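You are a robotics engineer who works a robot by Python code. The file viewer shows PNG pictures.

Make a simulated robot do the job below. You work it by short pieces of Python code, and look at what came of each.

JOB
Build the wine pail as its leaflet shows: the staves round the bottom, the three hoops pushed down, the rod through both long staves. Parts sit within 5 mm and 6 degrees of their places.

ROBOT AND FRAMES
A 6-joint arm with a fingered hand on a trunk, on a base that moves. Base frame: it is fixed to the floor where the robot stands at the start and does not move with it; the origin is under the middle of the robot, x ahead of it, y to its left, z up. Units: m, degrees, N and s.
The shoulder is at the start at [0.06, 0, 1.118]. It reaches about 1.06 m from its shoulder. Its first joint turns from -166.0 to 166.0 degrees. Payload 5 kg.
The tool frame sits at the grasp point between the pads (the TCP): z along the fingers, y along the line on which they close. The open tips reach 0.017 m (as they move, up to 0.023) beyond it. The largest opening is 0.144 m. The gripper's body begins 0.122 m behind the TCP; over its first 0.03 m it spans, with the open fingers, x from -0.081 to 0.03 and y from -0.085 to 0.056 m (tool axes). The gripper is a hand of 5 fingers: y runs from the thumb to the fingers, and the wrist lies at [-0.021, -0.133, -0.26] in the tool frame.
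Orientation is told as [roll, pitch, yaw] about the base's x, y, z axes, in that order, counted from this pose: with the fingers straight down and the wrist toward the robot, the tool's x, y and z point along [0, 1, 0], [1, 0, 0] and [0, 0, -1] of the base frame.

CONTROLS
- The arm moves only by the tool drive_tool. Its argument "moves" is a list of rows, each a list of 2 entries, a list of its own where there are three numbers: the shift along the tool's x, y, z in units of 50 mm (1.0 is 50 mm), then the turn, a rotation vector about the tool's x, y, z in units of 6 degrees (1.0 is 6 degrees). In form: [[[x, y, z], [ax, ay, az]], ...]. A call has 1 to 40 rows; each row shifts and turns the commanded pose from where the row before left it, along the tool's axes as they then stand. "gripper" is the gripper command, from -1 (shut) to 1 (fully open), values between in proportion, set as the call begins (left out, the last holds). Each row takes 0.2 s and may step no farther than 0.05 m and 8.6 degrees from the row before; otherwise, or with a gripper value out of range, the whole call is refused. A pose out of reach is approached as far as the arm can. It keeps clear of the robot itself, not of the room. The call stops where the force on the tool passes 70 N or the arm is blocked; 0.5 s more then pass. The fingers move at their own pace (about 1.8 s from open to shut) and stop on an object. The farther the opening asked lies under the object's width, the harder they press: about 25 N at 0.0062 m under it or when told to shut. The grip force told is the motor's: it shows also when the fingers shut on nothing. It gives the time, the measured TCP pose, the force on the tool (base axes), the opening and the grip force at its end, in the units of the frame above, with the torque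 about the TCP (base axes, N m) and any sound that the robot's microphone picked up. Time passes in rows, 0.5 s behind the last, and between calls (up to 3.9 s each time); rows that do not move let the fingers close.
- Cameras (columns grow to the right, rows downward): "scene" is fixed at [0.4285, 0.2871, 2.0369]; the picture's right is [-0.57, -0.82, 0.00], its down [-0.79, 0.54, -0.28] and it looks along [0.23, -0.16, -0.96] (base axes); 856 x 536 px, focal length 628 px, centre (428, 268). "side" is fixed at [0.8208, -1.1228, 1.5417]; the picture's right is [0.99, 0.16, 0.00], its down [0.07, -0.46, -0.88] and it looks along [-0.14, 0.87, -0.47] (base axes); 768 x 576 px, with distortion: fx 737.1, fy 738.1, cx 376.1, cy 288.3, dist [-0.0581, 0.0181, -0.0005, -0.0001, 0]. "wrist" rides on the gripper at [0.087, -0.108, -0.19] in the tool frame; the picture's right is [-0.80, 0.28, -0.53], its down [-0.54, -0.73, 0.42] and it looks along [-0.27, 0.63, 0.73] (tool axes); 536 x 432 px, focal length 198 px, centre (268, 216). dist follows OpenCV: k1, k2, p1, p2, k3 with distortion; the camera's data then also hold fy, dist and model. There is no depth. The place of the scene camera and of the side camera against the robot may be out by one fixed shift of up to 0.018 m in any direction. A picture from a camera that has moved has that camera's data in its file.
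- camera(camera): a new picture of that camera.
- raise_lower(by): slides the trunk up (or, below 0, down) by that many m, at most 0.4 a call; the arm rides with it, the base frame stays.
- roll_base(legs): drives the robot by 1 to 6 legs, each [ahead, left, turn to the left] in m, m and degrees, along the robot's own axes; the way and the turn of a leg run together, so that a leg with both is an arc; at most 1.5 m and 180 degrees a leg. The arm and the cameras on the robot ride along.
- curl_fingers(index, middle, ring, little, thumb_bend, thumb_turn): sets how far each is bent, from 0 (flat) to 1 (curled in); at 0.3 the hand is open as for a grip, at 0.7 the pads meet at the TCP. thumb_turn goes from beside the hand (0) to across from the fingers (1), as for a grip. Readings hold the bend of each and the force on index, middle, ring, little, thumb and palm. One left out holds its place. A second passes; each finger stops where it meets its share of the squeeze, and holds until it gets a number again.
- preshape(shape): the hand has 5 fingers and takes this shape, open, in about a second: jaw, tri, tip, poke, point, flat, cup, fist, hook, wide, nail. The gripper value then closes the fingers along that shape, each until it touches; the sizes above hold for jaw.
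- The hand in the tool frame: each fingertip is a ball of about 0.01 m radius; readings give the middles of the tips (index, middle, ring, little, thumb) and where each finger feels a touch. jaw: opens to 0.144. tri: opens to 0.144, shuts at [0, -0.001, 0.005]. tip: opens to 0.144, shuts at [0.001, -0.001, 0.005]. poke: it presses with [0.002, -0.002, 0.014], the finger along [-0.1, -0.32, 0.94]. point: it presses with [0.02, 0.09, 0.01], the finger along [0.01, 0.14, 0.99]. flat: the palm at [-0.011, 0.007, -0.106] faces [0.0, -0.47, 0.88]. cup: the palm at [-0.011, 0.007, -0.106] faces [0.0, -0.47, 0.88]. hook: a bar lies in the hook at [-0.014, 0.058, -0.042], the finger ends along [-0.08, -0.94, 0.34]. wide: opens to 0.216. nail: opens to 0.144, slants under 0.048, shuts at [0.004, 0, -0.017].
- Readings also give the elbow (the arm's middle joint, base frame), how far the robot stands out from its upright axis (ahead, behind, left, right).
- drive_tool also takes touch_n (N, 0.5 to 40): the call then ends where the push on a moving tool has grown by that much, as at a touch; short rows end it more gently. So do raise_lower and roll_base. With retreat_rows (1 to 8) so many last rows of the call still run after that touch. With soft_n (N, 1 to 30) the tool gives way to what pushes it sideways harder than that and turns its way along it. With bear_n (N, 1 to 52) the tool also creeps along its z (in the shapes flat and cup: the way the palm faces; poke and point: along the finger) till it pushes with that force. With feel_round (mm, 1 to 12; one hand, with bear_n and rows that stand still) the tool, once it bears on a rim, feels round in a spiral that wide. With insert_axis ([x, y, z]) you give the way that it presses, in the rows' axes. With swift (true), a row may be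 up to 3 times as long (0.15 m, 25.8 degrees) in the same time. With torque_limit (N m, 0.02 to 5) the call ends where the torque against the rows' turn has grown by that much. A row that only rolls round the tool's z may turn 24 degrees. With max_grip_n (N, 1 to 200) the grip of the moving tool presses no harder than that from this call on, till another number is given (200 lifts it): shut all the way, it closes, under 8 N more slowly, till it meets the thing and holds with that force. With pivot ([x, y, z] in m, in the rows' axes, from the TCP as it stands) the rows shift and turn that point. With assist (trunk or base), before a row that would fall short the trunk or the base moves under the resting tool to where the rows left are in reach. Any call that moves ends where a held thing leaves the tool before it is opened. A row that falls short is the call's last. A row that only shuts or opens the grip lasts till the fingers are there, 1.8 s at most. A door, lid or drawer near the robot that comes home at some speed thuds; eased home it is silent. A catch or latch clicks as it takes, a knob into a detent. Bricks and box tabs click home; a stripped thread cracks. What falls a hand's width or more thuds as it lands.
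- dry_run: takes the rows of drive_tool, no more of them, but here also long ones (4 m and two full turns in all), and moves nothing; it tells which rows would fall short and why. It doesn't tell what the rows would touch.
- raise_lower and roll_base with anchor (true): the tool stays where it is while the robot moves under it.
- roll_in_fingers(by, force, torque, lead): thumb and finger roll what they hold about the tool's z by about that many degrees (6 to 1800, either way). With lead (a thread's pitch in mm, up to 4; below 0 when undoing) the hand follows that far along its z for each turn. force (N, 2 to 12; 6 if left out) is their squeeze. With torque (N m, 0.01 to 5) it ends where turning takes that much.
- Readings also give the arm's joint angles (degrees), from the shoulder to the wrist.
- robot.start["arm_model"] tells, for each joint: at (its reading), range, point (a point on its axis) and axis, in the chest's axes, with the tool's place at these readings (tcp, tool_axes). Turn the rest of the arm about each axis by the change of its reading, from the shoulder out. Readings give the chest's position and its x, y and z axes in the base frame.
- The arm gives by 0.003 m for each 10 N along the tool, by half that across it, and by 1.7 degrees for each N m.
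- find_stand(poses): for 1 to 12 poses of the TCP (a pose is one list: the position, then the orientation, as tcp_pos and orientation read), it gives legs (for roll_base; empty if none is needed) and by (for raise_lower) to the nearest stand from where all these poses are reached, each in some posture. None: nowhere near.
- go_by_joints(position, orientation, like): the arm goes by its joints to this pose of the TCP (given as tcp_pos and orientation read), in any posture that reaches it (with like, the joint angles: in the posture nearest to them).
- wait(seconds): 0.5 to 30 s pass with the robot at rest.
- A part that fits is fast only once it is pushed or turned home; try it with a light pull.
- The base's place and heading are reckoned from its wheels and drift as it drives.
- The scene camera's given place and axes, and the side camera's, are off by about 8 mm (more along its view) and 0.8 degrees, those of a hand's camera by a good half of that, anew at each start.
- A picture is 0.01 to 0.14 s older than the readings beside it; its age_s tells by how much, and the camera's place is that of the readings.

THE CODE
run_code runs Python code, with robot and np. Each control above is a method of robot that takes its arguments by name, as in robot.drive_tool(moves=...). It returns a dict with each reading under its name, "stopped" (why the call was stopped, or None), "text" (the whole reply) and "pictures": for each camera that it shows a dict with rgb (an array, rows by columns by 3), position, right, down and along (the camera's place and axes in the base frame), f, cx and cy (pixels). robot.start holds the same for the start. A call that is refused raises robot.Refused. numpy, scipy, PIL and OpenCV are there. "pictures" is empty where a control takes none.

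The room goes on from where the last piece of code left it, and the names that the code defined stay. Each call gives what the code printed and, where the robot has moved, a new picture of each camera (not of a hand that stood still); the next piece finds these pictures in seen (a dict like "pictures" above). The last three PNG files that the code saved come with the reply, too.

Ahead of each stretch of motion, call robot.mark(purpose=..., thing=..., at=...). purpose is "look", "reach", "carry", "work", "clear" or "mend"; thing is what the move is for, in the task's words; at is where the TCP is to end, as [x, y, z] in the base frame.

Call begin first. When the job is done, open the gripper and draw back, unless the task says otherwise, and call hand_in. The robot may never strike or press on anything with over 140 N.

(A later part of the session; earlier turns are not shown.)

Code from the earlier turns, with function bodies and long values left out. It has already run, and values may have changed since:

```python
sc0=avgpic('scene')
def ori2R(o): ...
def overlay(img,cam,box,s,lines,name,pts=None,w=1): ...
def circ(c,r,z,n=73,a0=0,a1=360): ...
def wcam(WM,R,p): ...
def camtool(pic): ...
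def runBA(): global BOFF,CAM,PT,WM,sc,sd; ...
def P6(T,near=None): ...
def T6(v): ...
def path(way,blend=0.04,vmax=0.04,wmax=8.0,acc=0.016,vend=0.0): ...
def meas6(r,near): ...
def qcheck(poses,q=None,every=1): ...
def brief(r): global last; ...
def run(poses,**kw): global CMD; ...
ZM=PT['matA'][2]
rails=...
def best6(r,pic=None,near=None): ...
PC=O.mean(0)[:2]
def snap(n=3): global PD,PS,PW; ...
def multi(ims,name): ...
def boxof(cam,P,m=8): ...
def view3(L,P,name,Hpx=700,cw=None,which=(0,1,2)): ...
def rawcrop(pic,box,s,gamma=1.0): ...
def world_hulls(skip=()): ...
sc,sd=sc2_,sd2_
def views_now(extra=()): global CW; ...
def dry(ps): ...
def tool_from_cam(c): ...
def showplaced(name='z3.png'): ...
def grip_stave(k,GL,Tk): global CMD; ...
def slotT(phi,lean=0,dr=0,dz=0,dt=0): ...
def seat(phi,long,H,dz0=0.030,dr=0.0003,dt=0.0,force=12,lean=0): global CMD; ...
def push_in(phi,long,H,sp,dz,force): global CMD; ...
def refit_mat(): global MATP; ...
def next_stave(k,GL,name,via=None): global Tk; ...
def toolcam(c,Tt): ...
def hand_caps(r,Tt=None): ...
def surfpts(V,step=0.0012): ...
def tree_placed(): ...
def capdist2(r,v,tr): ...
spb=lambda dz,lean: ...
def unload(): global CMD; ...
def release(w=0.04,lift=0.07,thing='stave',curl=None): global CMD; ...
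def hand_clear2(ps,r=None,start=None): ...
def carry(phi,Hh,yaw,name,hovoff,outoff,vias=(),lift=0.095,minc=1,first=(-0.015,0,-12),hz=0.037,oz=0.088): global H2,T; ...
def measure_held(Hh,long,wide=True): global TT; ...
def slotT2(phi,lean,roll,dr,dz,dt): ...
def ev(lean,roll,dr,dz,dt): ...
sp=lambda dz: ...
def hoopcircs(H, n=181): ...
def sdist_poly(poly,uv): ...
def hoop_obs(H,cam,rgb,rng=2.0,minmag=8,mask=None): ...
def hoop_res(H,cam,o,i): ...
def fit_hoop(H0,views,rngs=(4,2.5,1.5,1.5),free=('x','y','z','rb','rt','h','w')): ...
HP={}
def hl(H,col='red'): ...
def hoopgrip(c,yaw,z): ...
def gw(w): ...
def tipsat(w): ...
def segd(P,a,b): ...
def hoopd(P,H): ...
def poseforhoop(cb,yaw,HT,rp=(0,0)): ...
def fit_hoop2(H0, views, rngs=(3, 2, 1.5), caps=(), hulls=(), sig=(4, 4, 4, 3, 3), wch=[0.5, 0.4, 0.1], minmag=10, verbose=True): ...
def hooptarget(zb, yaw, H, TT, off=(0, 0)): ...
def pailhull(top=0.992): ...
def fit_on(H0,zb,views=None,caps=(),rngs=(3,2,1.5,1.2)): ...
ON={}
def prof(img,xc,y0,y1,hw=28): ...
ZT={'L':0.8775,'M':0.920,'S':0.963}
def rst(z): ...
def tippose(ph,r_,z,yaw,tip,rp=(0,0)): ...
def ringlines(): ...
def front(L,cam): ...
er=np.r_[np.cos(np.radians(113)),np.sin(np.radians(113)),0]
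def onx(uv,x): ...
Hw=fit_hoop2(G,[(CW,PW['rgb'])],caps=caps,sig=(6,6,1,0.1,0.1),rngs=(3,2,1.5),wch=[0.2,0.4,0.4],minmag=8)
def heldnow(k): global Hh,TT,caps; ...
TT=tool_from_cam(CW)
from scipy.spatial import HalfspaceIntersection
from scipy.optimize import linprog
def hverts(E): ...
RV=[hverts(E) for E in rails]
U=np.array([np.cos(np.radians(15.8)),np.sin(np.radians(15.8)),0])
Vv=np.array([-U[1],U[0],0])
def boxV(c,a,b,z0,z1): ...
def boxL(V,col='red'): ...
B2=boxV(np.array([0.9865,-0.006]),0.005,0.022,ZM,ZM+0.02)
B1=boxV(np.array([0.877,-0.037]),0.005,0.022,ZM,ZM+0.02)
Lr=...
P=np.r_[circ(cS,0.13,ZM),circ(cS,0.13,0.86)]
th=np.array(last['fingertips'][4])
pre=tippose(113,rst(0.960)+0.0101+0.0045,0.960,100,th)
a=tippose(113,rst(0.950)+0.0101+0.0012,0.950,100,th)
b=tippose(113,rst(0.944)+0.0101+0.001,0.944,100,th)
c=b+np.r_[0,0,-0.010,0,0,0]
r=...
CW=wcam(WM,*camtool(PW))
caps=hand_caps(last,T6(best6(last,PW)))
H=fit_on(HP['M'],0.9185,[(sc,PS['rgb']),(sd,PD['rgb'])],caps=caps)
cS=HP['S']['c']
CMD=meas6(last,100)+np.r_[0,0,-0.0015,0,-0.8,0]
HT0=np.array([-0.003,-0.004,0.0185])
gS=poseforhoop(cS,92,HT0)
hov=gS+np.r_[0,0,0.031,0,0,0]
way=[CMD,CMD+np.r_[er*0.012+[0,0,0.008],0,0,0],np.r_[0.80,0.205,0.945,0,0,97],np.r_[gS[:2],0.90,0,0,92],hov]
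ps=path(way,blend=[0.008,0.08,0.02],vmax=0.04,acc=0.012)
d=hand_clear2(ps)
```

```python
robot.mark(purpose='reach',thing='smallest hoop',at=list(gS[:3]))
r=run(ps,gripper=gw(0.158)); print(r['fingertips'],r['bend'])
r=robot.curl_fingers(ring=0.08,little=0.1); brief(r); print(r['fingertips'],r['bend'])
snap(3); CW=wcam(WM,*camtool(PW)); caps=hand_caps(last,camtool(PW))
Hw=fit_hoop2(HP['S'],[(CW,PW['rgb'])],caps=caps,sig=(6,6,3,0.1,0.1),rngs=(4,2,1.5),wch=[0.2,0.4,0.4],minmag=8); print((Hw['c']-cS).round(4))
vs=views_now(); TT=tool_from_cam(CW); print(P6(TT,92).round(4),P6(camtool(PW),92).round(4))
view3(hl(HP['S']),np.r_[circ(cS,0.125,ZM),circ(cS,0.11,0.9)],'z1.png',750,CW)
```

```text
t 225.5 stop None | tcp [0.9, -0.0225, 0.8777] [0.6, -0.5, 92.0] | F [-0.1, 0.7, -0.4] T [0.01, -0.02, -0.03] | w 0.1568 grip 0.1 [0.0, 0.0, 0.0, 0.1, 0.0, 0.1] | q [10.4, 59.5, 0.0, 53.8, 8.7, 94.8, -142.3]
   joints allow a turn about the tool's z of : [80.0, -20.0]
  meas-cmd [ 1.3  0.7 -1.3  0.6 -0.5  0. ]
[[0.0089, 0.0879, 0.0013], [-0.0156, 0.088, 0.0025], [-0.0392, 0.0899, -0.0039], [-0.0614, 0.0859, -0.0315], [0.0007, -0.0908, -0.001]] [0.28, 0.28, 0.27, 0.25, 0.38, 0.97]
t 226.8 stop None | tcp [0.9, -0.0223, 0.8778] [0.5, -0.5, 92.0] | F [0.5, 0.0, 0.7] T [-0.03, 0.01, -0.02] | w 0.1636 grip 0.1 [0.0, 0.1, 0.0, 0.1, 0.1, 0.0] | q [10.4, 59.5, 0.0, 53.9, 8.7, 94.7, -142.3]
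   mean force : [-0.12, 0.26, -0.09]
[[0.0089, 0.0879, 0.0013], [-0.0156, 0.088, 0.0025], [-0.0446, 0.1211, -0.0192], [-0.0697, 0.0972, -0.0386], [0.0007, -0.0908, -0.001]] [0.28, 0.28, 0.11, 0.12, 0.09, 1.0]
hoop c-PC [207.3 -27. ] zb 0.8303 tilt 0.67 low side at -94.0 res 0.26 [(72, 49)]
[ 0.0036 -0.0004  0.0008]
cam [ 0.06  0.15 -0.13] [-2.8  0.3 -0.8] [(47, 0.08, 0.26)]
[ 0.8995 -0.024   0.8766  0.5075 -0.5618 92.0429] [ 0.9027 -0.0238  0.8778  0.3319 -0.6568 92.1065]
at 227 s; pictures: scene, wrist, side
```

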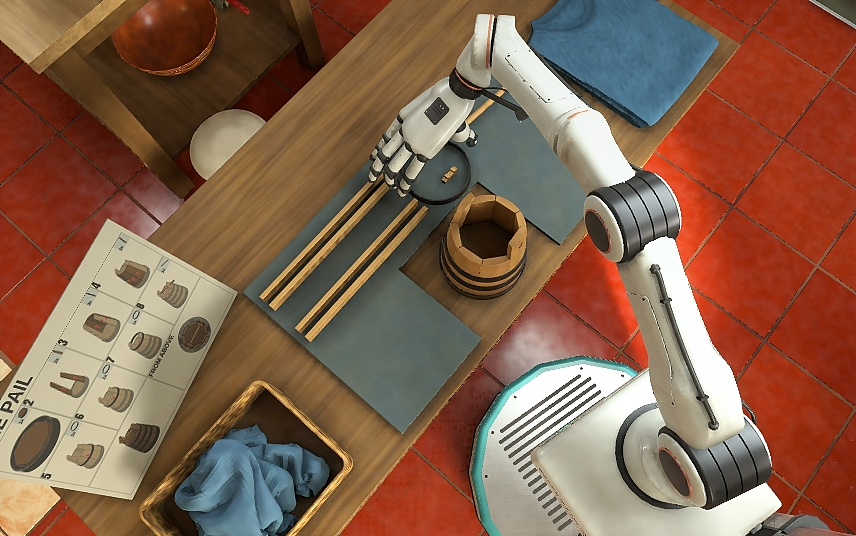

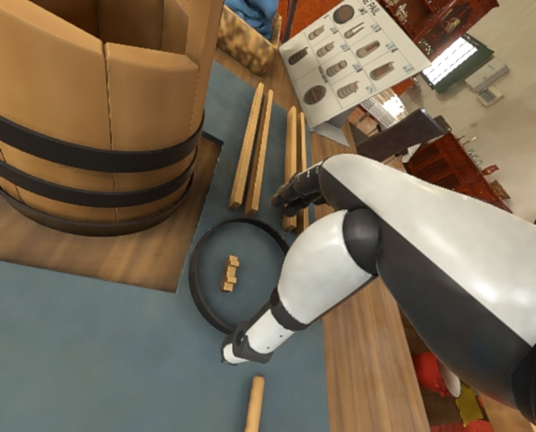

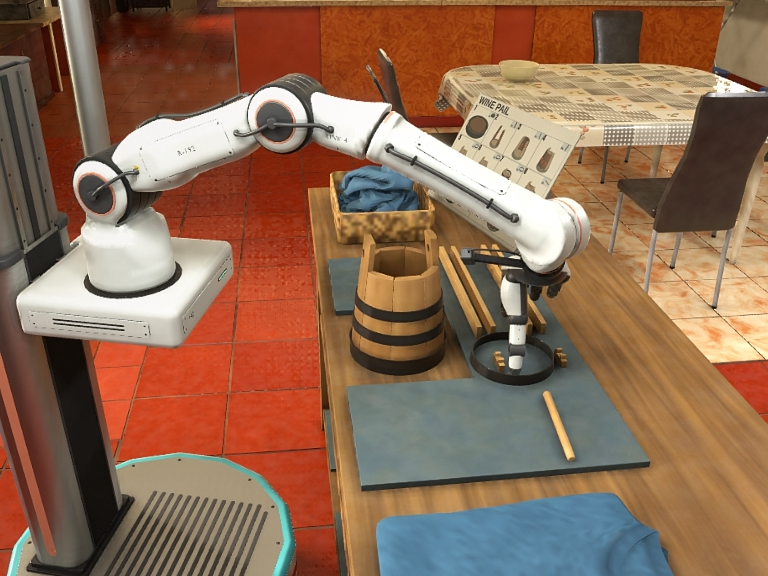

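View /workdir/runs/start0/z1.png

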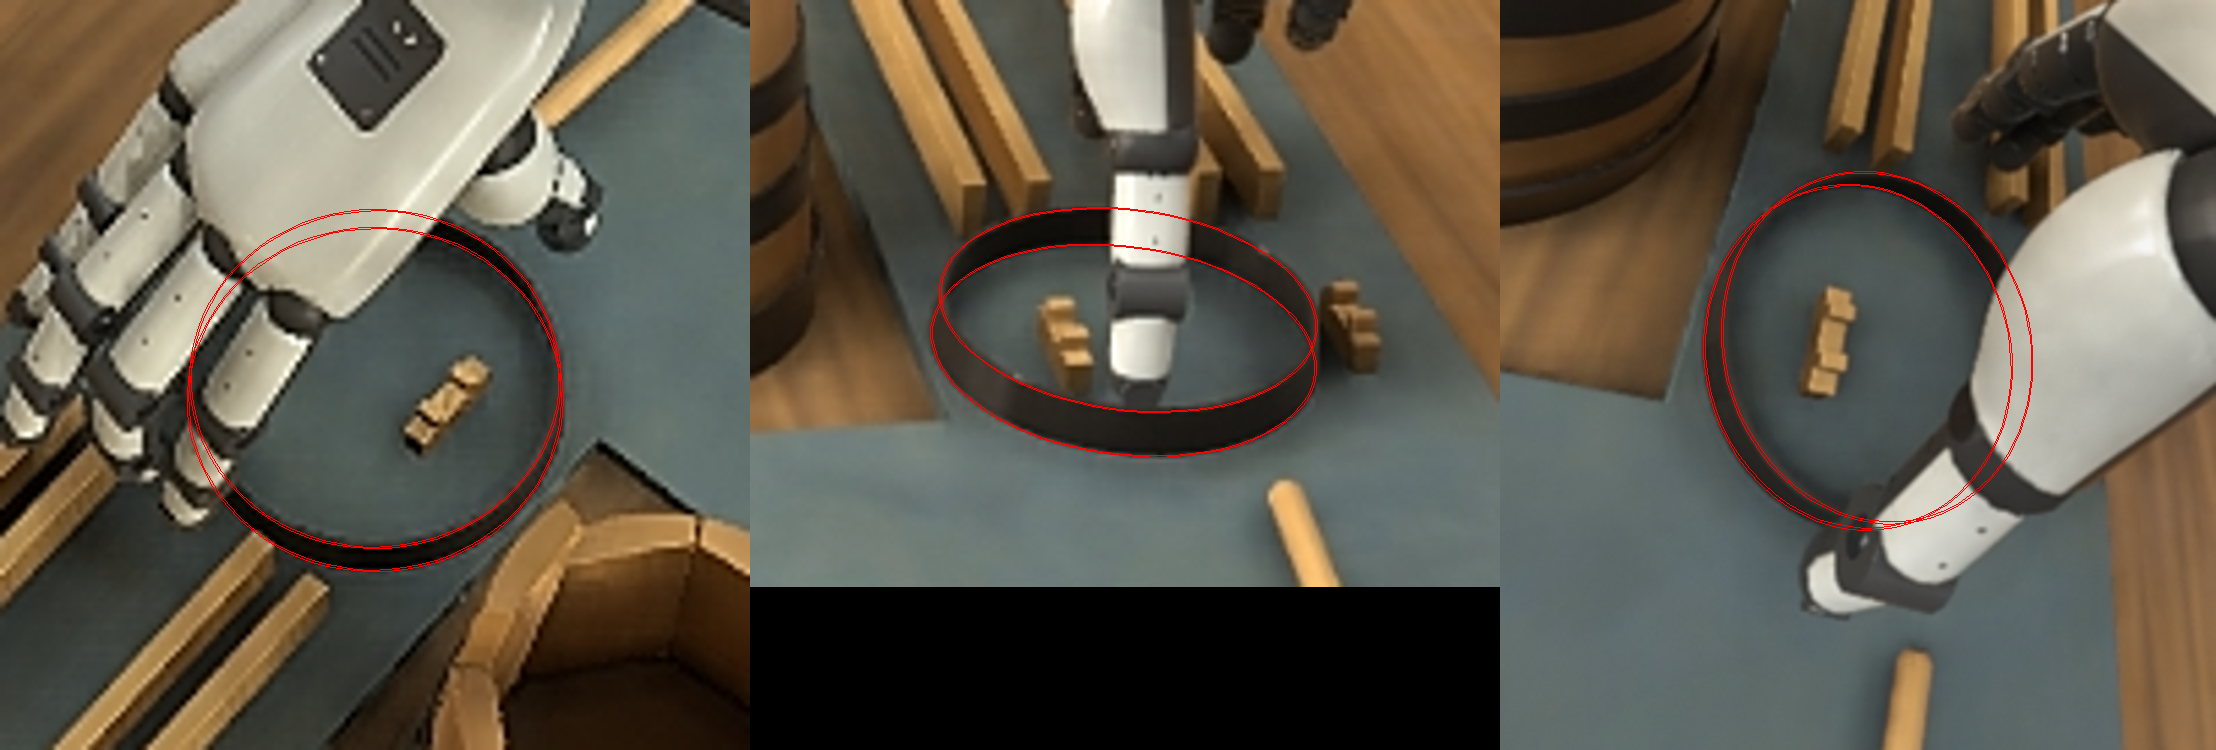

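```python
CMD=P6(TT,92)
gS=poseforhoop(cS,93.5,np.array([-0.003,-0.0055,0.0158]),(0,-2)); print(gS.round(4))
r=run(path([CMD,gS+np.r_[0,0,0.018,0,0,0],gS],blend=[0.005],vmax=0.006,acc=0.005,vend=0.001),touch_n=5); print(r['fingertips'])
assert not r['stopped'] and max(r['finger forces'])<1
r=robot.curl_fingers(index=0.5,middle=0.5); brief(r); print(r['fingertips'],r['bend'])
```

```text
[ 0.8986 -0.0223  0.8455  0.     -2.     93.5   ]
t 228.7 stop None | tcp [0.8991, -0.0209, 0.8444] [0.1, -1.7, 93.4] | F [-0.3, -0.1, -0.7] T [-0.04, -0.02, 0.05] | w 0.164 grip 0.3 [0.0, 0.0, 0.0, 0.0, 0.3, 0.0] | q [10.5, 62.6, 0.0, 53.1, 10.3, 93.6, -144.8]
   joints allow a turn about the tool's z of : [80.0, -20.0]
  meas-cmd [ 0.5  1.4 -1.1  0.1  0.3 -0.1]
[[0.0089, 0.0879, 0.0013], [-0.0156, 0.088, 0.0025], [-0.0441, 0.1256, -0.0221], [-0.0709, 0.102, -0.0437], [0.0007, -0.0908, -0.001]]
t 229.9 stop None | tcp [0.8983, -0.0181, 0.8474] [0.1, -2.4, 93.3] | F [-0.1, 2.5, 5.1] T [0.37, 0.11, 0.0] | w 0.1435 grip 11.3 [8.1, 5.9, 0.0, 0.0, 8.4, 0.0] | q [10.6, 62.8, 0.0, 52.8, 10.5, 94.3, -145.1]
   mean force : [-0.23, 0.73, 2.41]
   touch : [[0.0118, 0.0602, 0.014], [-0.0141, 0.0512, 0.0053], None, None, [0.0019, -0.0888, -0.0086]]
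[[0.0087, 0.0605, 0.0077], [-0.0149, 0.0595, 0.0048], [-0.0441, 0.1256, -0.0221], [-0.0709, 0.102, -0.0437], [0.0011, -0.0984, -0.0034]] [0.41, 0.43, 0.08, 0.06, 0.05, 0.97]
at 230 s; pictures: scene, wrist, side
```

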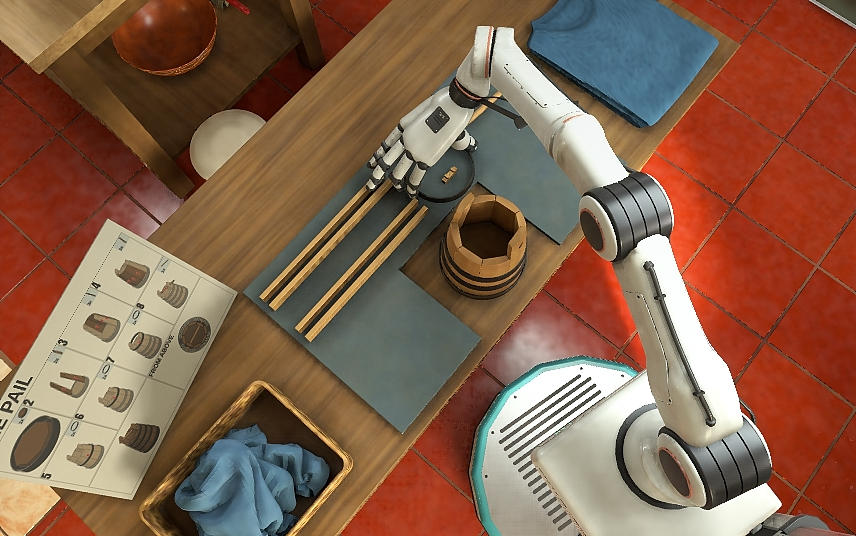

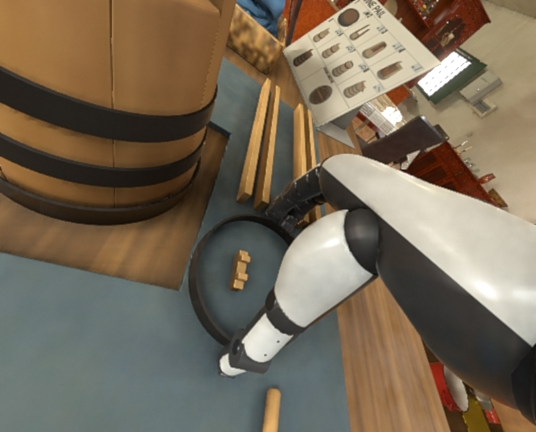

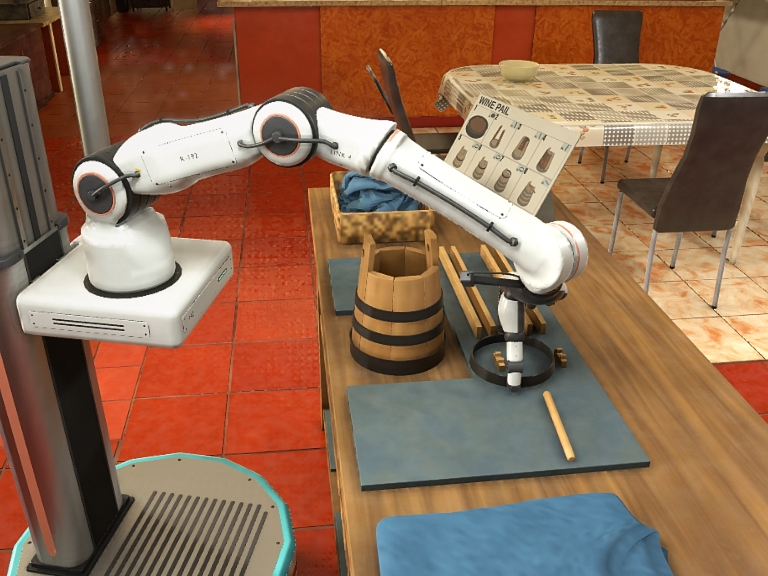

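```python
over=poseforhoop(np.r_[PC[:2],1.054],102,np.array([-0.003,-0.018,0.014]),(0,-2))
robot.mark(purpose='carry',thing='smallest hoop',at=list(over[:3]+[0,0,-0.09]))
r=run(path([CMD,CMD+np.r_[0,0,0.03,0,0,0]],vmax=0.012,acc=0.004,vend=0.008)); print(r['fingertips'])
tc=r.get('touch'); ok=tc and tc[4] is not None and tc[0] is not None and tc[1] is not None and tc[4][2]<-0.005 and r['finger forces'][4]>6
print('ok',ok)
if ok:
    way=[CMD,CMD+np.r_[0,0,0.03,0,0,0],np.r_[0.885,-0.015,1.087,0,-2,97],over+np.r_[0,0,0.012,0,0,0],over]
    ps=path(way,blend=[0.02,0.07,0.01],vmax=0.033,acc=0.008); print(len(ps)); Q=qcheck(ps)
    for v in ps[4:]:
        d=np.linalg.norm(v[:2]-PC[:2]); print(round(d,3),round(v[2],3),end=' | ')
    r=run(ps); print(r['fingertips'])
    HT=np.array([-0.003,-0.018,0.014]); HR=ori2R([0,-2,0]).T
    snap(3); vs=views_now(); TT=tool_from_cam(CW); print(P6(TT,100).round(4)); caps=hand_caps(last,TT)
    HP['S']['w']=0.0015; H0=dict(HP['S']); H0['c']=TT[1]+TT[0]@HT; H0['R']=np.eye(3)
    Hh=fit_hoop2(H0,[(sc,PS['rgb']),(sd,PD['rgb']),(CW,PW['rgb'])],caps=caps,hulls=world_hulls(),rngs=(4,3,2,1.5))
    print('in tool',(TT[0].T@(Hh['c']-TT[1])).round(4))
    view3(hl(Hh),np.r_[circ(PC,0.11,0.98),circ(PC,0.09,1.14)],'z1.png',750,CW)
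```

```text
t 231.3 stop None | tcp [0.8985, -0.0211, 0.874] [0.1, -1.8, 93.4] | F [-0.2, -0.3, -0.7] T [0.04, 0.01, 0.0] | w 0.1434 grip 12.0 [6.9, 5.4, 0.0, 0.1, 11.6, 0.0] | q [10.6, 60.0, 0.0, 53.6, 9.1, 95.9, -144.5]
   touch : [[0.0086, 0.0499, 0.0085], [-0.0126, 0.0488, 0.005], None, None, [0.0021, -0.0898, -0.0096]]
   joints allow a turn about the tool's z of : [80.0, -20.0]
  meas-cmd [-0.1  1.2 -1.5  0.1  0.2 -0.1]
[[0.0078, 0.0574, 0.0069], [-0.0154, 0.0568, 0.0039], [-0.0441, 0.1256, -0.0221], [-0.0709, 0.102, -0.0437], [0.0009, -0.1005, -0.0047]]
ok True
16
q min [  10.   16.    0.   46.   -3.   97. -153.] max [  11.   60.    0.   97.    9.  118. -145.] maxstep [ 0.  6.  0. 10.  2.  4.  1.] err 0.0
0.196 0.974 | 0.194 1.006 | 0.189 1.038 | 0.174 1.066 | 0.146 1.082 | 0.114 1.085 | 0.082 1.084 | 0.051 1.082 | 0.025 1.082 | 0.015 1.081 | 0.018 1.073 | 0.018 1.069 | t 234.8 stop None | tcp [0.6924, 0.0177, 1.0678] [0.2, -1.8, 102.0] | F [0.3, 0.2, -0.5] T [0.0, 0.02, -0.01] | w 0.1433 grip 12.0 [6.9, 5.3, 0.0, 0.1, 11.7, 0.0] | q [9.5, 15.9, 0.0, 96.8, 3.8, 102.6, -152.3]
   touch : [[0.0077, 0.0496, 0.0087], [-0.0126, 0.0489, 0.0046], None, None, [0.0001, -0.0908, -0.0089]]
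   joints allow a turn about the tool's z of : [90.0, -20.0]
  meas-cmd [ 0.8  1.6 -0.8  0.2  0.2  0. ]
[[0.0078, 0.0574, 0.0069], [-0.0154, 0.0568, 0.0039], [-0.0441, 0.1256, -0.0221], [-0.0709, 0.102, -0.0437], [0.0009, -0.1005, -0.0047]]
cam [-0.01  0.22 -0.13] [-0.9 -0.4  0.2] [(71, 0.0, 0.09)]
[  0.6929   0.0174   1.0681   0.5253  -1.8019 101.8827]
hoop c-PC [-0.2 -1. ] zb 1.0543 tilt 1.97 low side at 140.0 res 0.44 [(39, 45), (94, 71), (58, 44)]
in tool [-0.0013 -0.0199  0.0132]
at 235 s; pictures: scene, wrist, side
```

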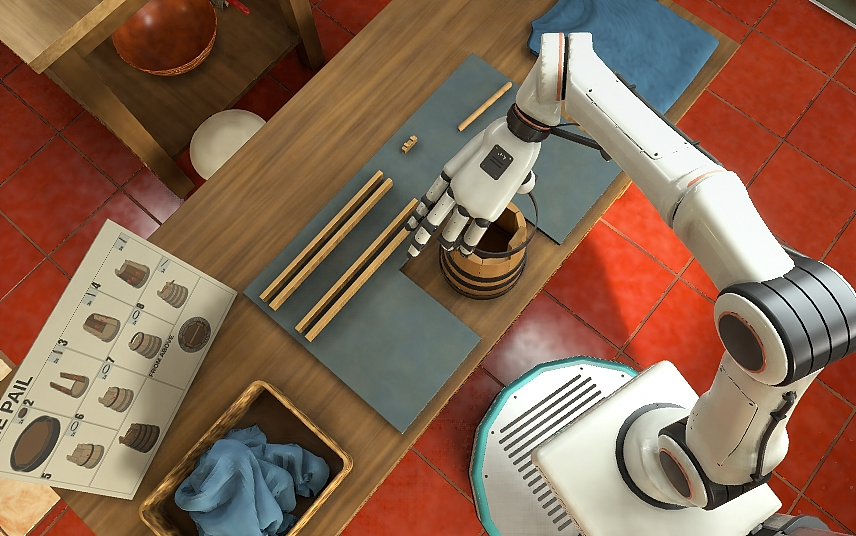

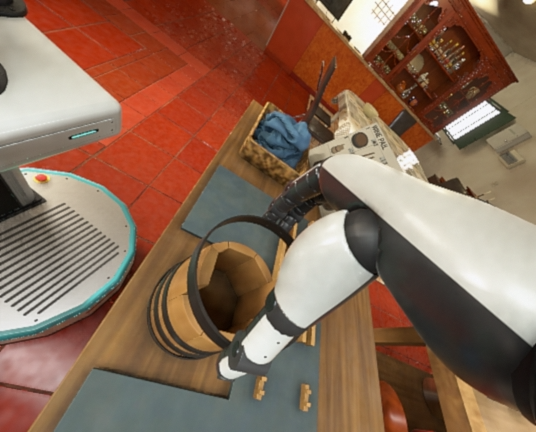

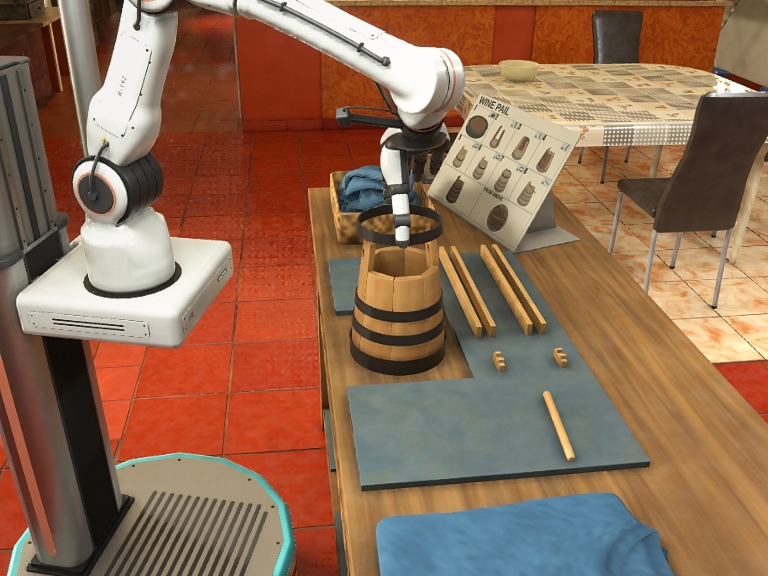

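View /workdir/runs/start0/z1.png

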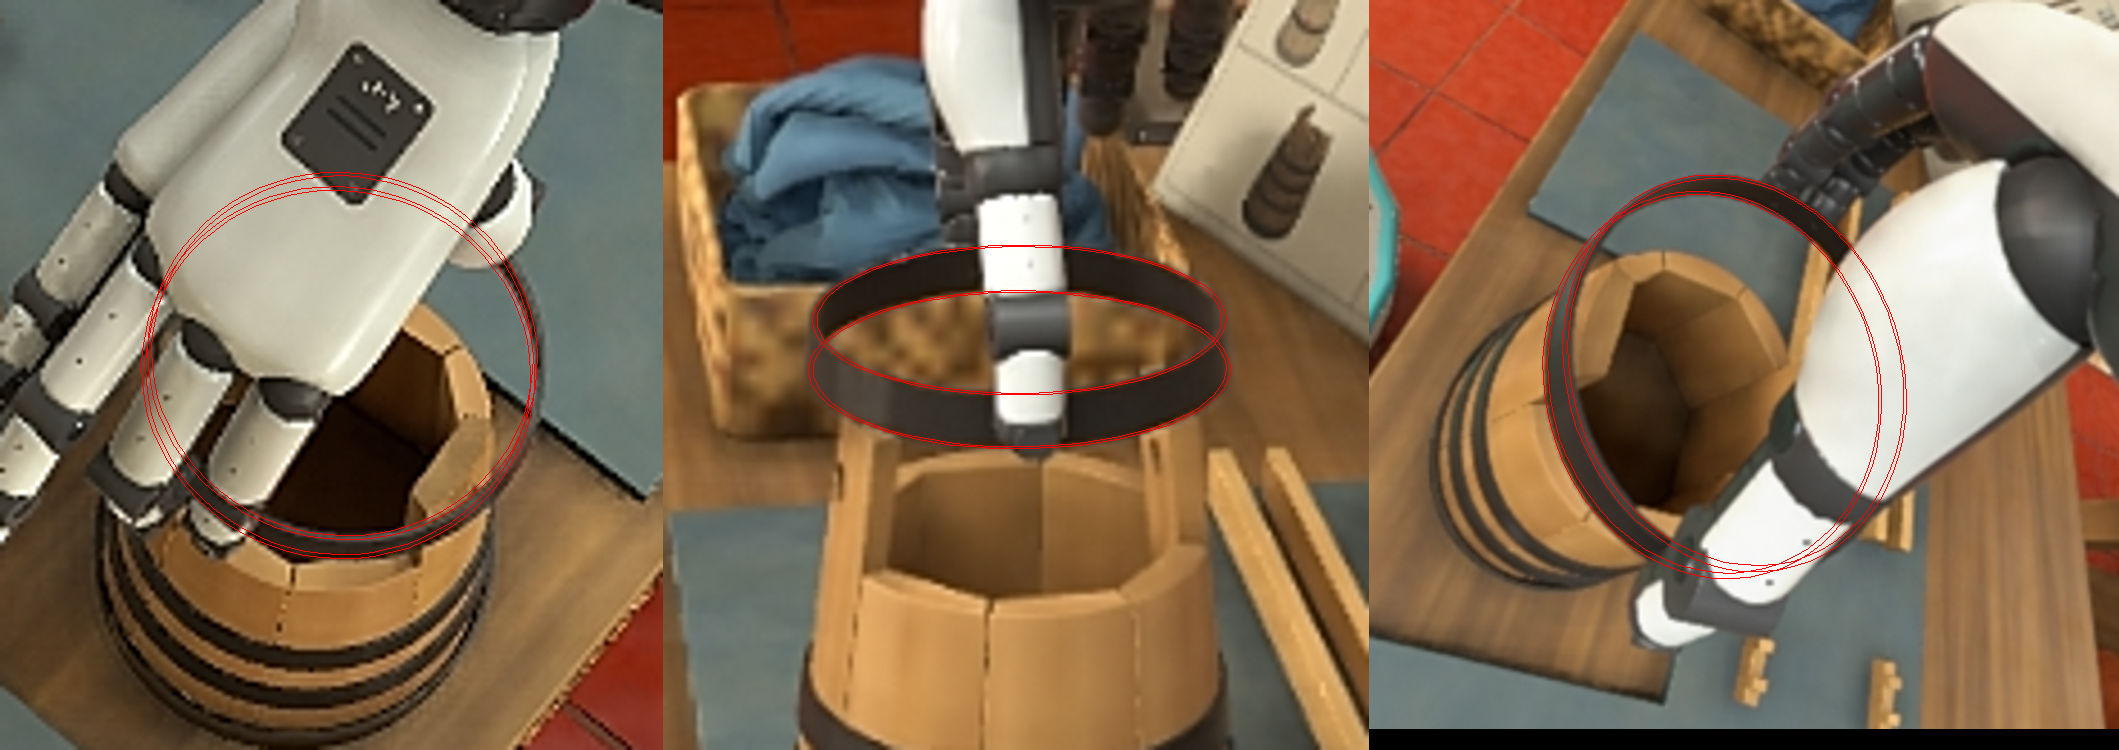

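```python
HT=TT[0].T@(Hh['c']-TT[1]); CMD=P6(TT,100); HR=TT[0].T@Hh['R']
a=hooptarget(1.042,102,Hh,TT,(0,0.0007)); b=hooptarget(0.998,102,Hh,TT,(0,0.0007))
r=run(path([CMD,a,b],blend=[0.008],vmax=0.016,acc=0.008,vend=0.004))
heldnow('S')
assert np.linalg.norm(Hh['c'][:2]-PC[:2])<0.004
CMD=P6(TT,100); HT=TT[0].T@(Hh['c']-TT[1]); HR=TT[0].T@Hh['R']
a=hooptarget(0.992,102,Hh,TT,(0,0.0007)); c=hooptarget(0.958,102,Hh,TT,(0,0.0007))
robot.mark(purpose='work',thing='smallest hoop',at=list(c[:3]))
r=run(path([CMD,a,c],blend=[0.003],vmax=0.004,acc=0.004,vend=0.002),touch_n=8); print(r['fingertips'])
heldnow('S'); H=fit_on(HP['S'],Hh['c'][2],caps=caps)
```

```text
t 236.1 stop None | tcp [0.694, 0.0194, 1.0124] [1.2, -3.3, 102.4] | F [0.1, -0.4, -1.2] T [0.02, 0.0, -0.03] | w 0.1433 grip 11.9 [6.9, 5.3, 0.0, 0.0, 11.9, 0.0] | q [9.7, 20.6, 0.0, 99.2, 7.3, 97.3, -154.3]
   touch : [[0.0075, 0.05, 0.008], [-0.0125, 0.0492, 0.0046], None, None, [0.0018, -0.0911, -0.0097]]
   joints allow a turn about the tool's z of : [80.0, -20.0]
  meas-cmd [ 0.6  0.7  0.  -0.5  0.1  0.4]
cam [-0.06  0.2  -0.24] [-1.3 -0.3 -0.1] [(72, -0.0, 0.1)]
[  0.6935   0.0189   1.012    1.371   -3.3652 102.3188]
hoop c-PC [1.  0.8] zb 0.9975 tilt 0.77 low side at -129.0 res 0.27 [(50, 38), (84, 58), (62, 32)]
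t 238.5 stop None | tcp [0.6928, 0.0203, 0.9755] [1.6, -2.9, 101.8] | F [1.0, 0.6, 8.1] T [-0.14, 0.01, 0.0] | w 0.1433 grip 14.0 [7.9, 5.7, 0.0, 0.0, 13.8, 0.0] | q [9.5, 23.2, 0.0, 101.0, 9.8, 92.3, -153.9]
   touch : [[0.0079, 0.0484, 0.0084], [-0.0129, 0.0491, 0.005], None, None, [0.001, -0.0917, -0.0107]]
   joints allow a turn about the tool's z of : [80.0, -20.0]
  meas-cmd [ 0.   1.4  3.1 -0.4 -0.  -0.2]
[[0.0078, 0.0574, 0.0069], [-0.0154, 0.0568, 0.0039], [-0.0441, 0.1256, -0.0221], [-0.0709, 0.102, -0.0437], [0.0009, -0.1005, -0.0047]]
cam [ 0.02  0.12 -0.24] [-1.4 -0.7  0.5] [(71, 0.01, 0.11)]
[  0.6933   0.0196   0.9756   1.8801  -3.0183 101.7493]
hoop c-PC [0.6 0.9] zb 0.9616 tilt 0.94 low side at 90.0 res 0.39 [(46, 39), (65, 41), (38, 33)]
hoop c-PC [0.6 1. ] zb 0.9614 tilt 0.77 low side at 110.0 res 0.2 [36, 36, 64, 62, 33, 34]
at 239 s; pictures: scene, wrist, side, z1.png
```

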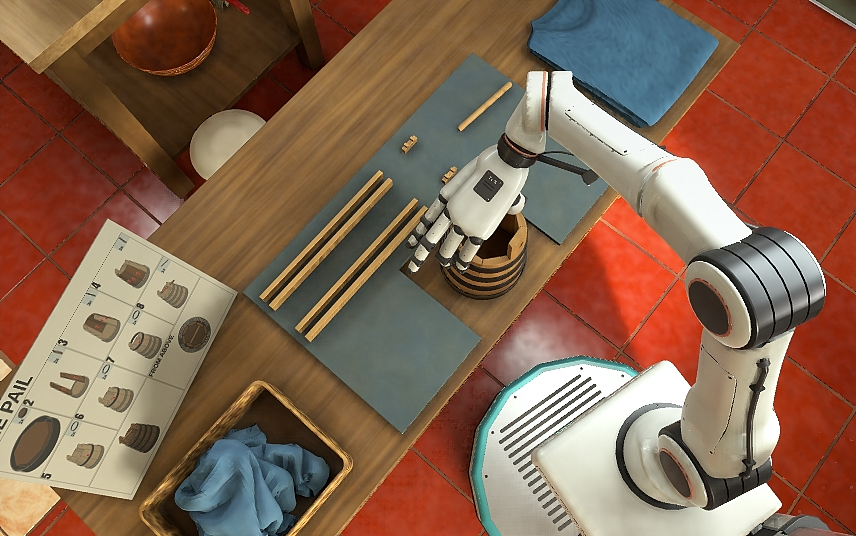

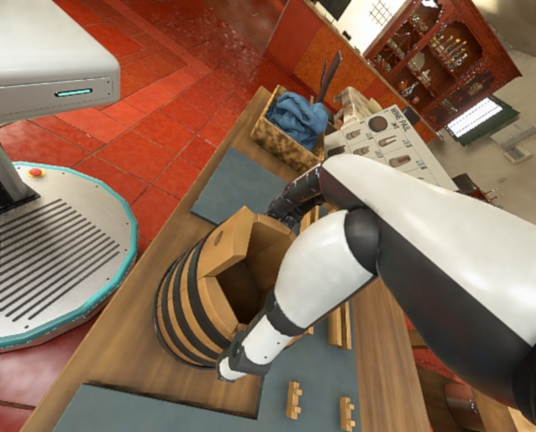

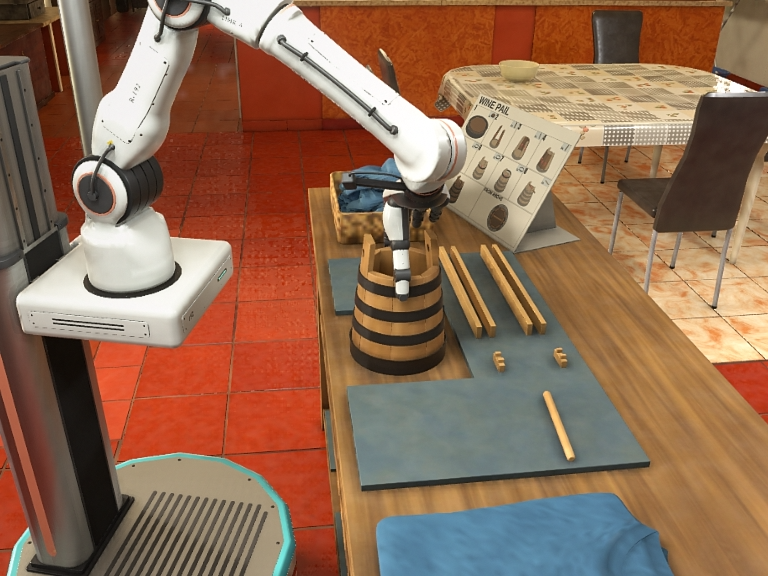

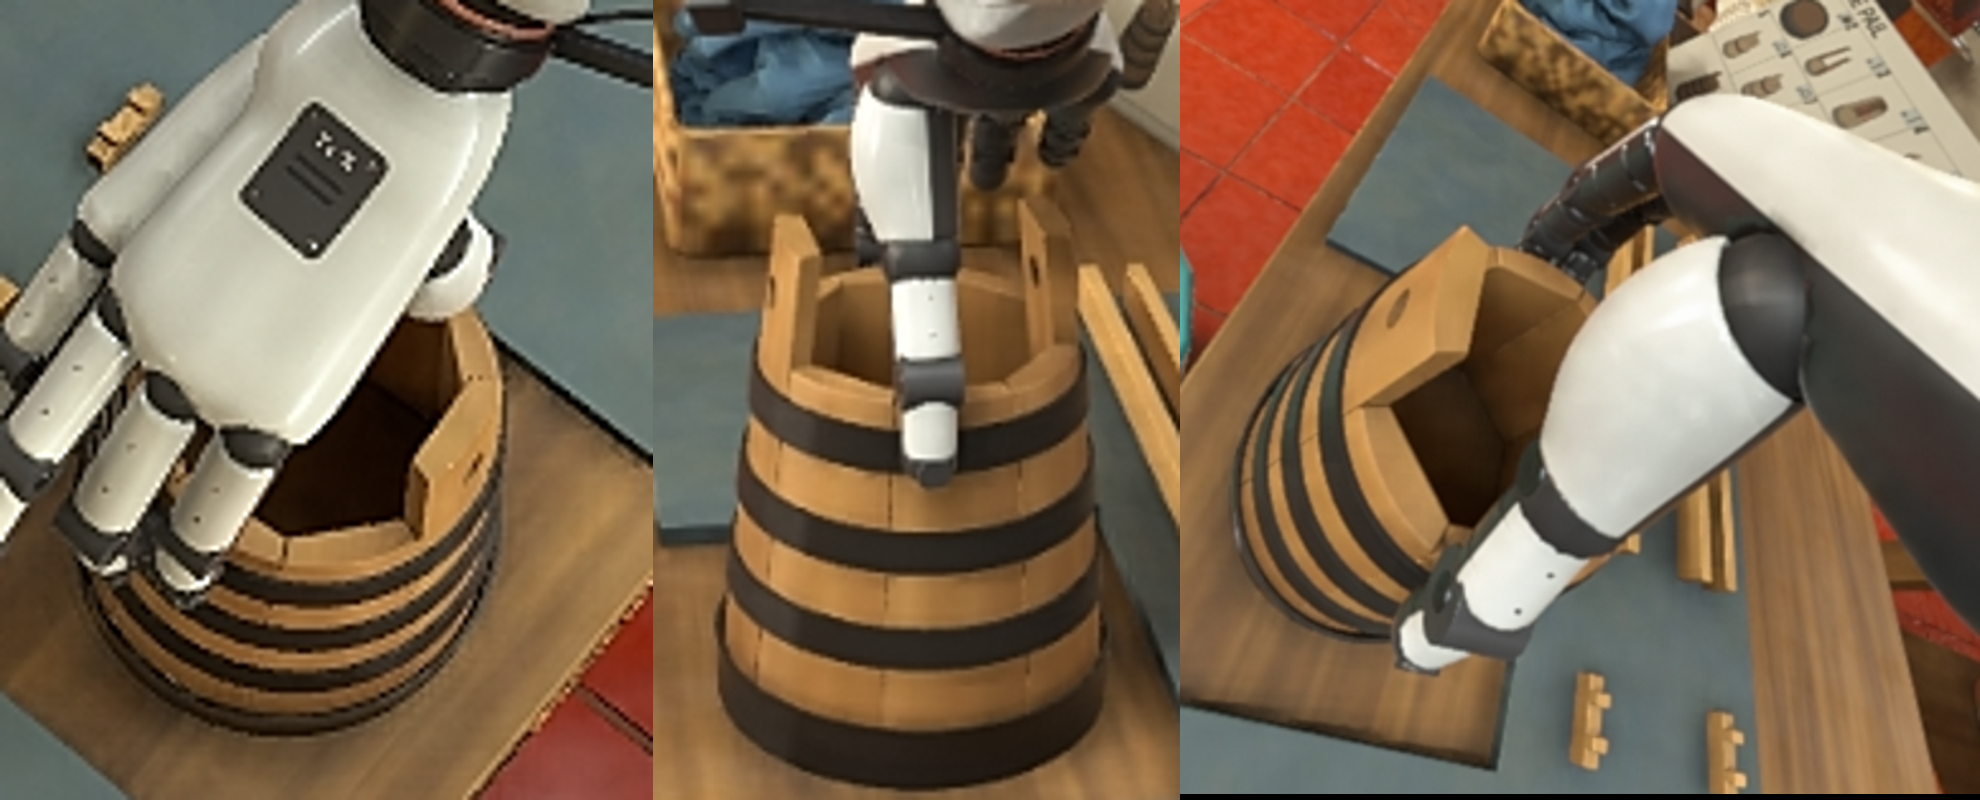

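```python
c0_=CMD.copy()
r=run(np.array([c0_+np.r_[0,0,-0.0012,0,0,0],c0_+np.r_[0,0,-0.0024,0,0,0],c0_+np.r_[0,0,-0.0024,0,0,0]]))
snap(3); vs=views_now(); TT=tool_from_cam(CW); caps=hand_caps(last,TT); H=fit_on(HP['S'],0.9615,caps=caps)
fz=r['contact_force'][2]; up=(fz+3.0)*0.0003+0.0004
c1=CMD.copy(); r=run(np.array([c1+np.r_[0,0,up*k,0,0,0] for k in (0.4,0.8,1,1,1)]))
snap(3); vs=views_now(); TT=tool_from_cam(CW); caps=hand_caps(last,TT); H=fit_on(HP['S'],0.9615,caps=caps)
```

```text
t 239.2 stop None | tcp [0.6928, 0.0213, 0.9768] [1.6, -2.9, 101.7] | F [1.1, -0.3, 11.1] T [-0.1, -0.02, 0.01] | w 0.1434 grip 13.8 [8.1, 5.7, 0.1, 0.1, 14.3, 0.1] | q [9.5, 23.3, 0.0, 101.1, 9.9, 92.0, -153.9]
   touch : [[0.008, 0.0496, 0.0081], [-0.0128, 0.0486, 0.0042], None, None, [0.0007, -0.091, -0.0102]]
   joints allow a turn about the tool's z of : [80.0, -20.0]
  meas-cmd [ 0.   2.4  6.8 -0.4 -0.  -0.3]
cam [ 0.07  0.26 -0.24] [-1.3 -1.1 -0.1] [(71, 0.02, 0.09)]
hoop c-PC [0.7 1.3] zb 0.9609 tilt 0.69 low side at 95.0 res 0.2 [36, 36, 64, 62, 34, 34]
t 240.3 stop None | tcp [0.6936, 0.0197, 0.9754] [1.8, -3.0, 101.8] | F [1.5, 0.3, 1.7] T [-0.03, 0.02, -0.03] | w 0.1433 grip 13.0 [7.9, 5.4, 0.0, 0.0, 13.2, 0.1] | q [9.5, 23.2, 0.0, 101.1, 9.8, 92.3, -153.9]
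   mean force : [1.93, 0.23, 2.29]
   touch : [[0.0082, 0.0489, 0.0077], [-0.013, 0.0486, 0.0055], None, None, [0.0008, -0.0914, -0.0099]]
   joints allow a turn about the tool's z of : [80.0, -20.0]
  meas-cmd [ 0.8  0.8  0.8 -0.2 -0.1 -0.2]
cam [ 0.06  0.23 -0.28] [-1.7 -1.4  0.5] [(71, -0.01, 0.1)]
hoop c-PC [0.7 1.2] zb 0.961 tilt 0.67 low side at 95.0 res 0.21 [36, 36, 64, 62, 34, 34]
at 240 s; pictures: scene, wrist, side
```

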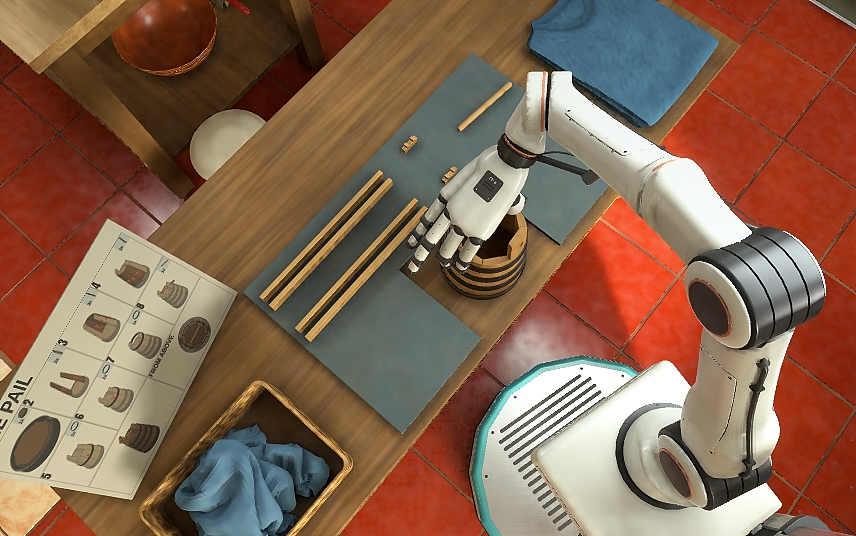

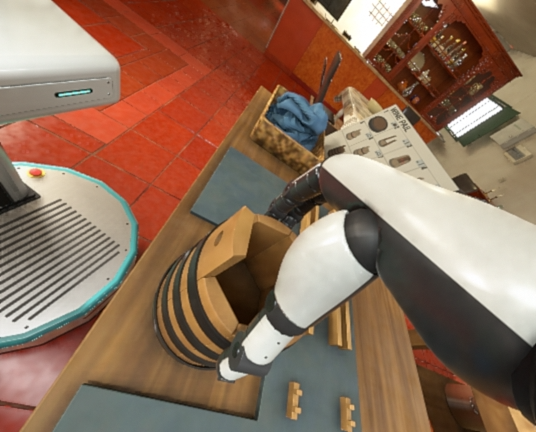

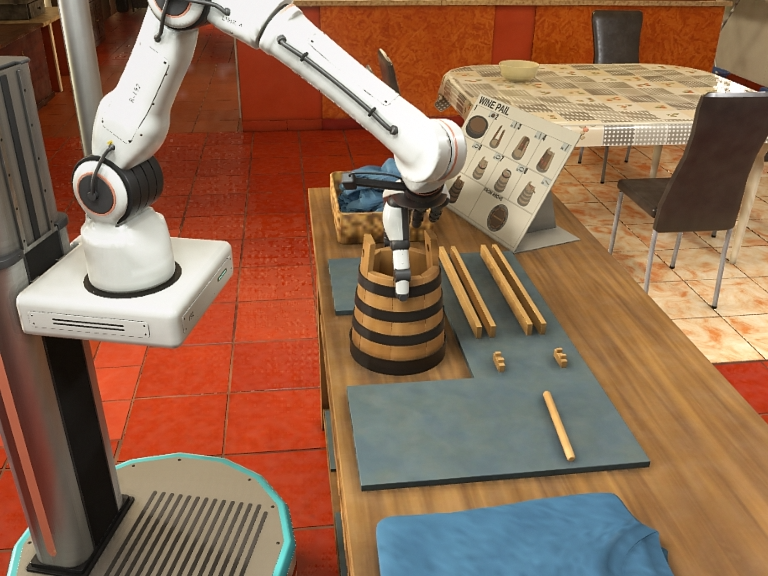

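```python
c1=CMD.copy(); r=run(np.array([c1+np.r_[0,0,0.0022*k,0,0,0] for k in (0.5,1,1,1)]))
snap(2); vs=views_now(); TT=tool_from_cam(CW); caps=hand_caps(last,TT); H=fit_on(HP['S'],0.9615,caps=caps)
robot.mark(purpose='clear',thing='smallest hoop',at=list(CMD[:3]+[0,0,0.10]))
r=robot.curl_fingers(index=0.32,middle=0.32,thumb_bend=0.0); brief(r); print(r['fingertips'],r['bend'])
```

```text
t 241.2 stop None | tcp [0.6935, 0.0197, 0.9758] [1.7, -3.0, 101.9] | F [1.6, 0.4, -2.2] T [0.08, -0.01, 0.02] | w 0.1428 grip 12.6 [7.5, 5.2, 0.0, 0.1, 12.8, 0.0] | q [9.5, 23.1, 0.0, 101.1, 9.8, 92.4, -154.0]
   mean force : [1.81, -0.31, -2.03]
   touch : [[0.0075, 0.0495, 0.0082], [-0.0132, 0.049, 0.0043], None, None, [0.0011, -0.0905, -0.0107]]
   joints allow a turn about the tool's z of : [80.0, -20.0]
  meas-cmd [ 0.7  0.8 -1.  -0.3 -0.1 -0.1]
cam [ 0.07  0.23 -0.26] [-1.7 -1.4  0.5] [(71, 0.01, 0.11)]
hoop c-PC [0.7 1.2] zb 0.961 tilt 0.72 low side at 94.0 res 0.2 [36, 36, 64, 62, 34, 34]
t 242.5 stop None | tcp [0.6922, 0.021, 0.9771] [1.8, -3.0, 101.9] | F [0.8, -0.6, -0.1] T [-0.03, 0.0, -0.02] | w 0.1605 grip 0.0 [0.0, 0.0, 0.0, 0.0, 0.2, 0.0] | q [9.6, 23.1, 0.0, 101.0, 9.6, 92.5, -154.0]
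   mean force : [-0.14, 1.0, -0.32]
[[0.0085, 0.0699, 0.0078], [-0.015, 0.0777, 0.0037], [-0.0441, 0.1256, -0.0221], [-0.0709, 0.102, -0.0437], [-0.0022, -0.1047, -0.007]] [0.35, 0.32, 0.08, 0.06, 0.08, 0.97]
at 242 s; pictures: scene, wrist, side
```

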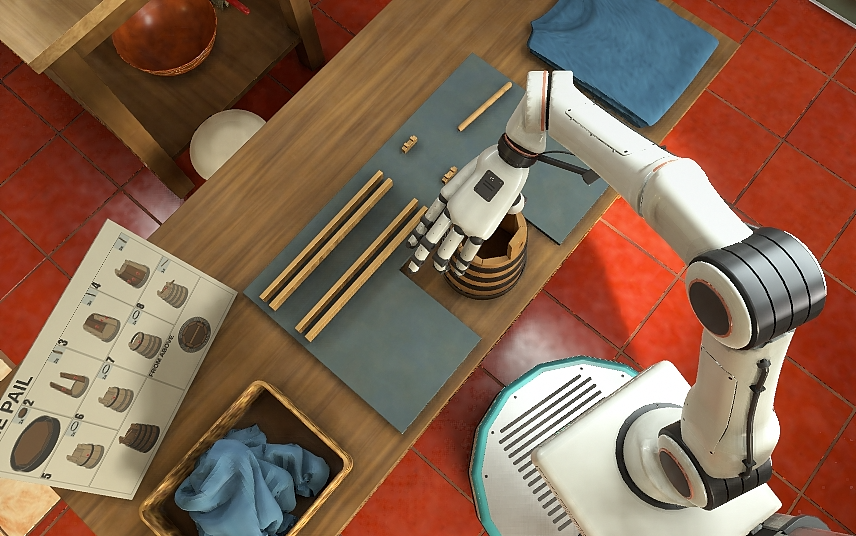

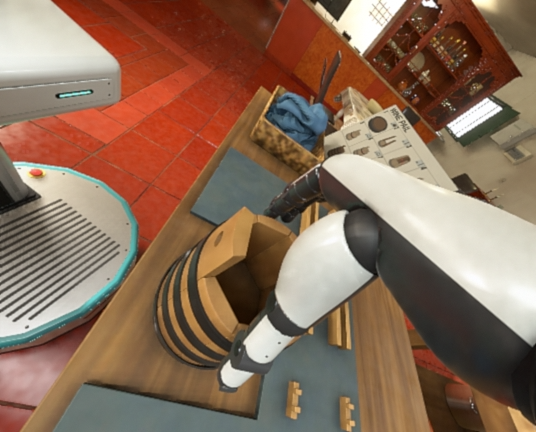

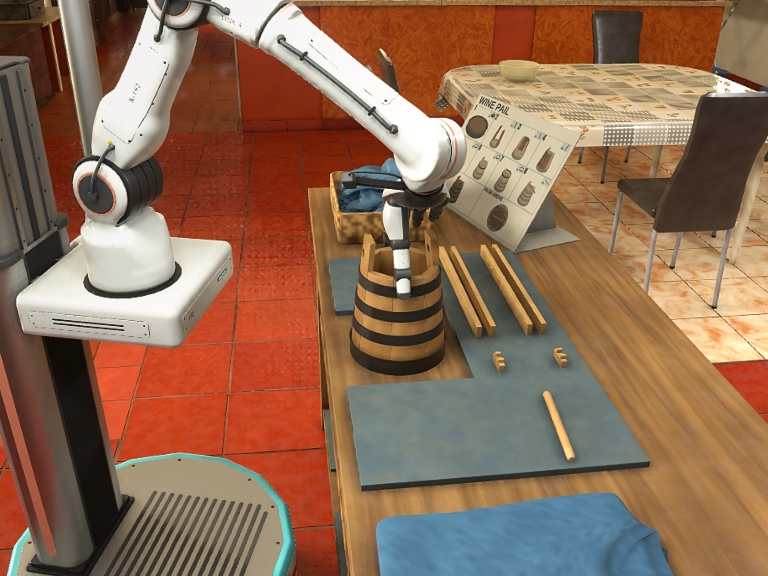

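```python
CMD=best6(last,None)
top=np.r_[0.715,-0.005,1.095,0,0,92]
robot.mark(purpose='clear',thing='smallest hoop',at=list(top[:3]))
ps=path([CMD,CMD+np.r_[0,-0.002,0.075,0,0,0],top],blend=[0.03],vmax=0.035,acc=0.012,vend=0.015); hand_clear2(ps)
r=run(ps)
robot.mark(purpose='reach',thing='rod',at=[0.982,-0.263,0.846])
r=robot.preshape(shape='tri'); brief(r); print(r['fingertips'])
snap(8); vs=views_now(); TT=tool_from_cam(CW); caps=hand_caps(last,TT)
for k in 'LMS': ON[k]=fit_on(HP[k],ZT[k]-0.001,caps=caps)
multi([rawcrop(PD,(345,220,455,300),10),rawcrop(PW,(150,200,300,340),6)],'z1.png')
multi([rawcrop(PD,(530,380,590,470),10),rawcrop(PS,(450,75,520,140),12)],'z2.png')
```

```text
hand [-5  3 17 39 53 52] th1
t 244.2 stop None | tcp [0.716, -0.0078, 1.0937] [0.2, 0.0, 92.0] | F [0.6, -0.1, -0.4] T [-0.04, 0.02, -0.01] | w 0.175 grip 0.0 [0.1, 0.1, 0.0, 0.0, 0.0, 0.1] | q [11.9, 15.2, 0.0, 93.5, 5.2, 100.2, -143.0]
   joints allow a turn about the tool's z of : [80.0, -20.0]
  meas-cmd [ 1.  -2.8 -1.3  0.2  0.   0. ]
t 245.1 stop None | tcp [0.7157, -0.0081, 1.0941] [0.1, 0.0, 92.0] | F [1.1, -0.7, 0.0] T [-0.02, 0.0, -0.01] | w 0.1365 grip 0.1 [0.1, 0.1, 0.0, 0.0, 0.1, 0.0] | q [11.9, 15.1, 0.0, 93.6, 5.2, 100.1, -143.0]
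[[0.0121, 0.0822, 0.004], [-0.0114, 0.0822, 0.0052], [-0.0359, -0.01, -0.0755], [-0.0533, -0.0117, -0.0814], [0.0, -0.0842, 0.0032]]
cam [-0.11  0.13 -0.16] [-0.8  0.1  0.1] [(70, -0.01, 0.07)]
hoop c-PC [0.1 0.9] zb 0.8764 tilt 0.86 low side at -56.0 res 0.14 [57, 58, 75, 76, 16, 23]
hoop c-PC [0.1 1.1] zb 0.9193 tilt 0.92 low side at -53.0 res 0.19 [59, 59, 74, 76, 26, 31]
hoop c-PC [0.1 0.8] zb 0.9621 tilt 0.47 low side at -20.0 res 0.18 [60, 61, 75, 76, 34, 38]
at 245 s; pictures: scene, wrist, side, z1.png, z2.png
```

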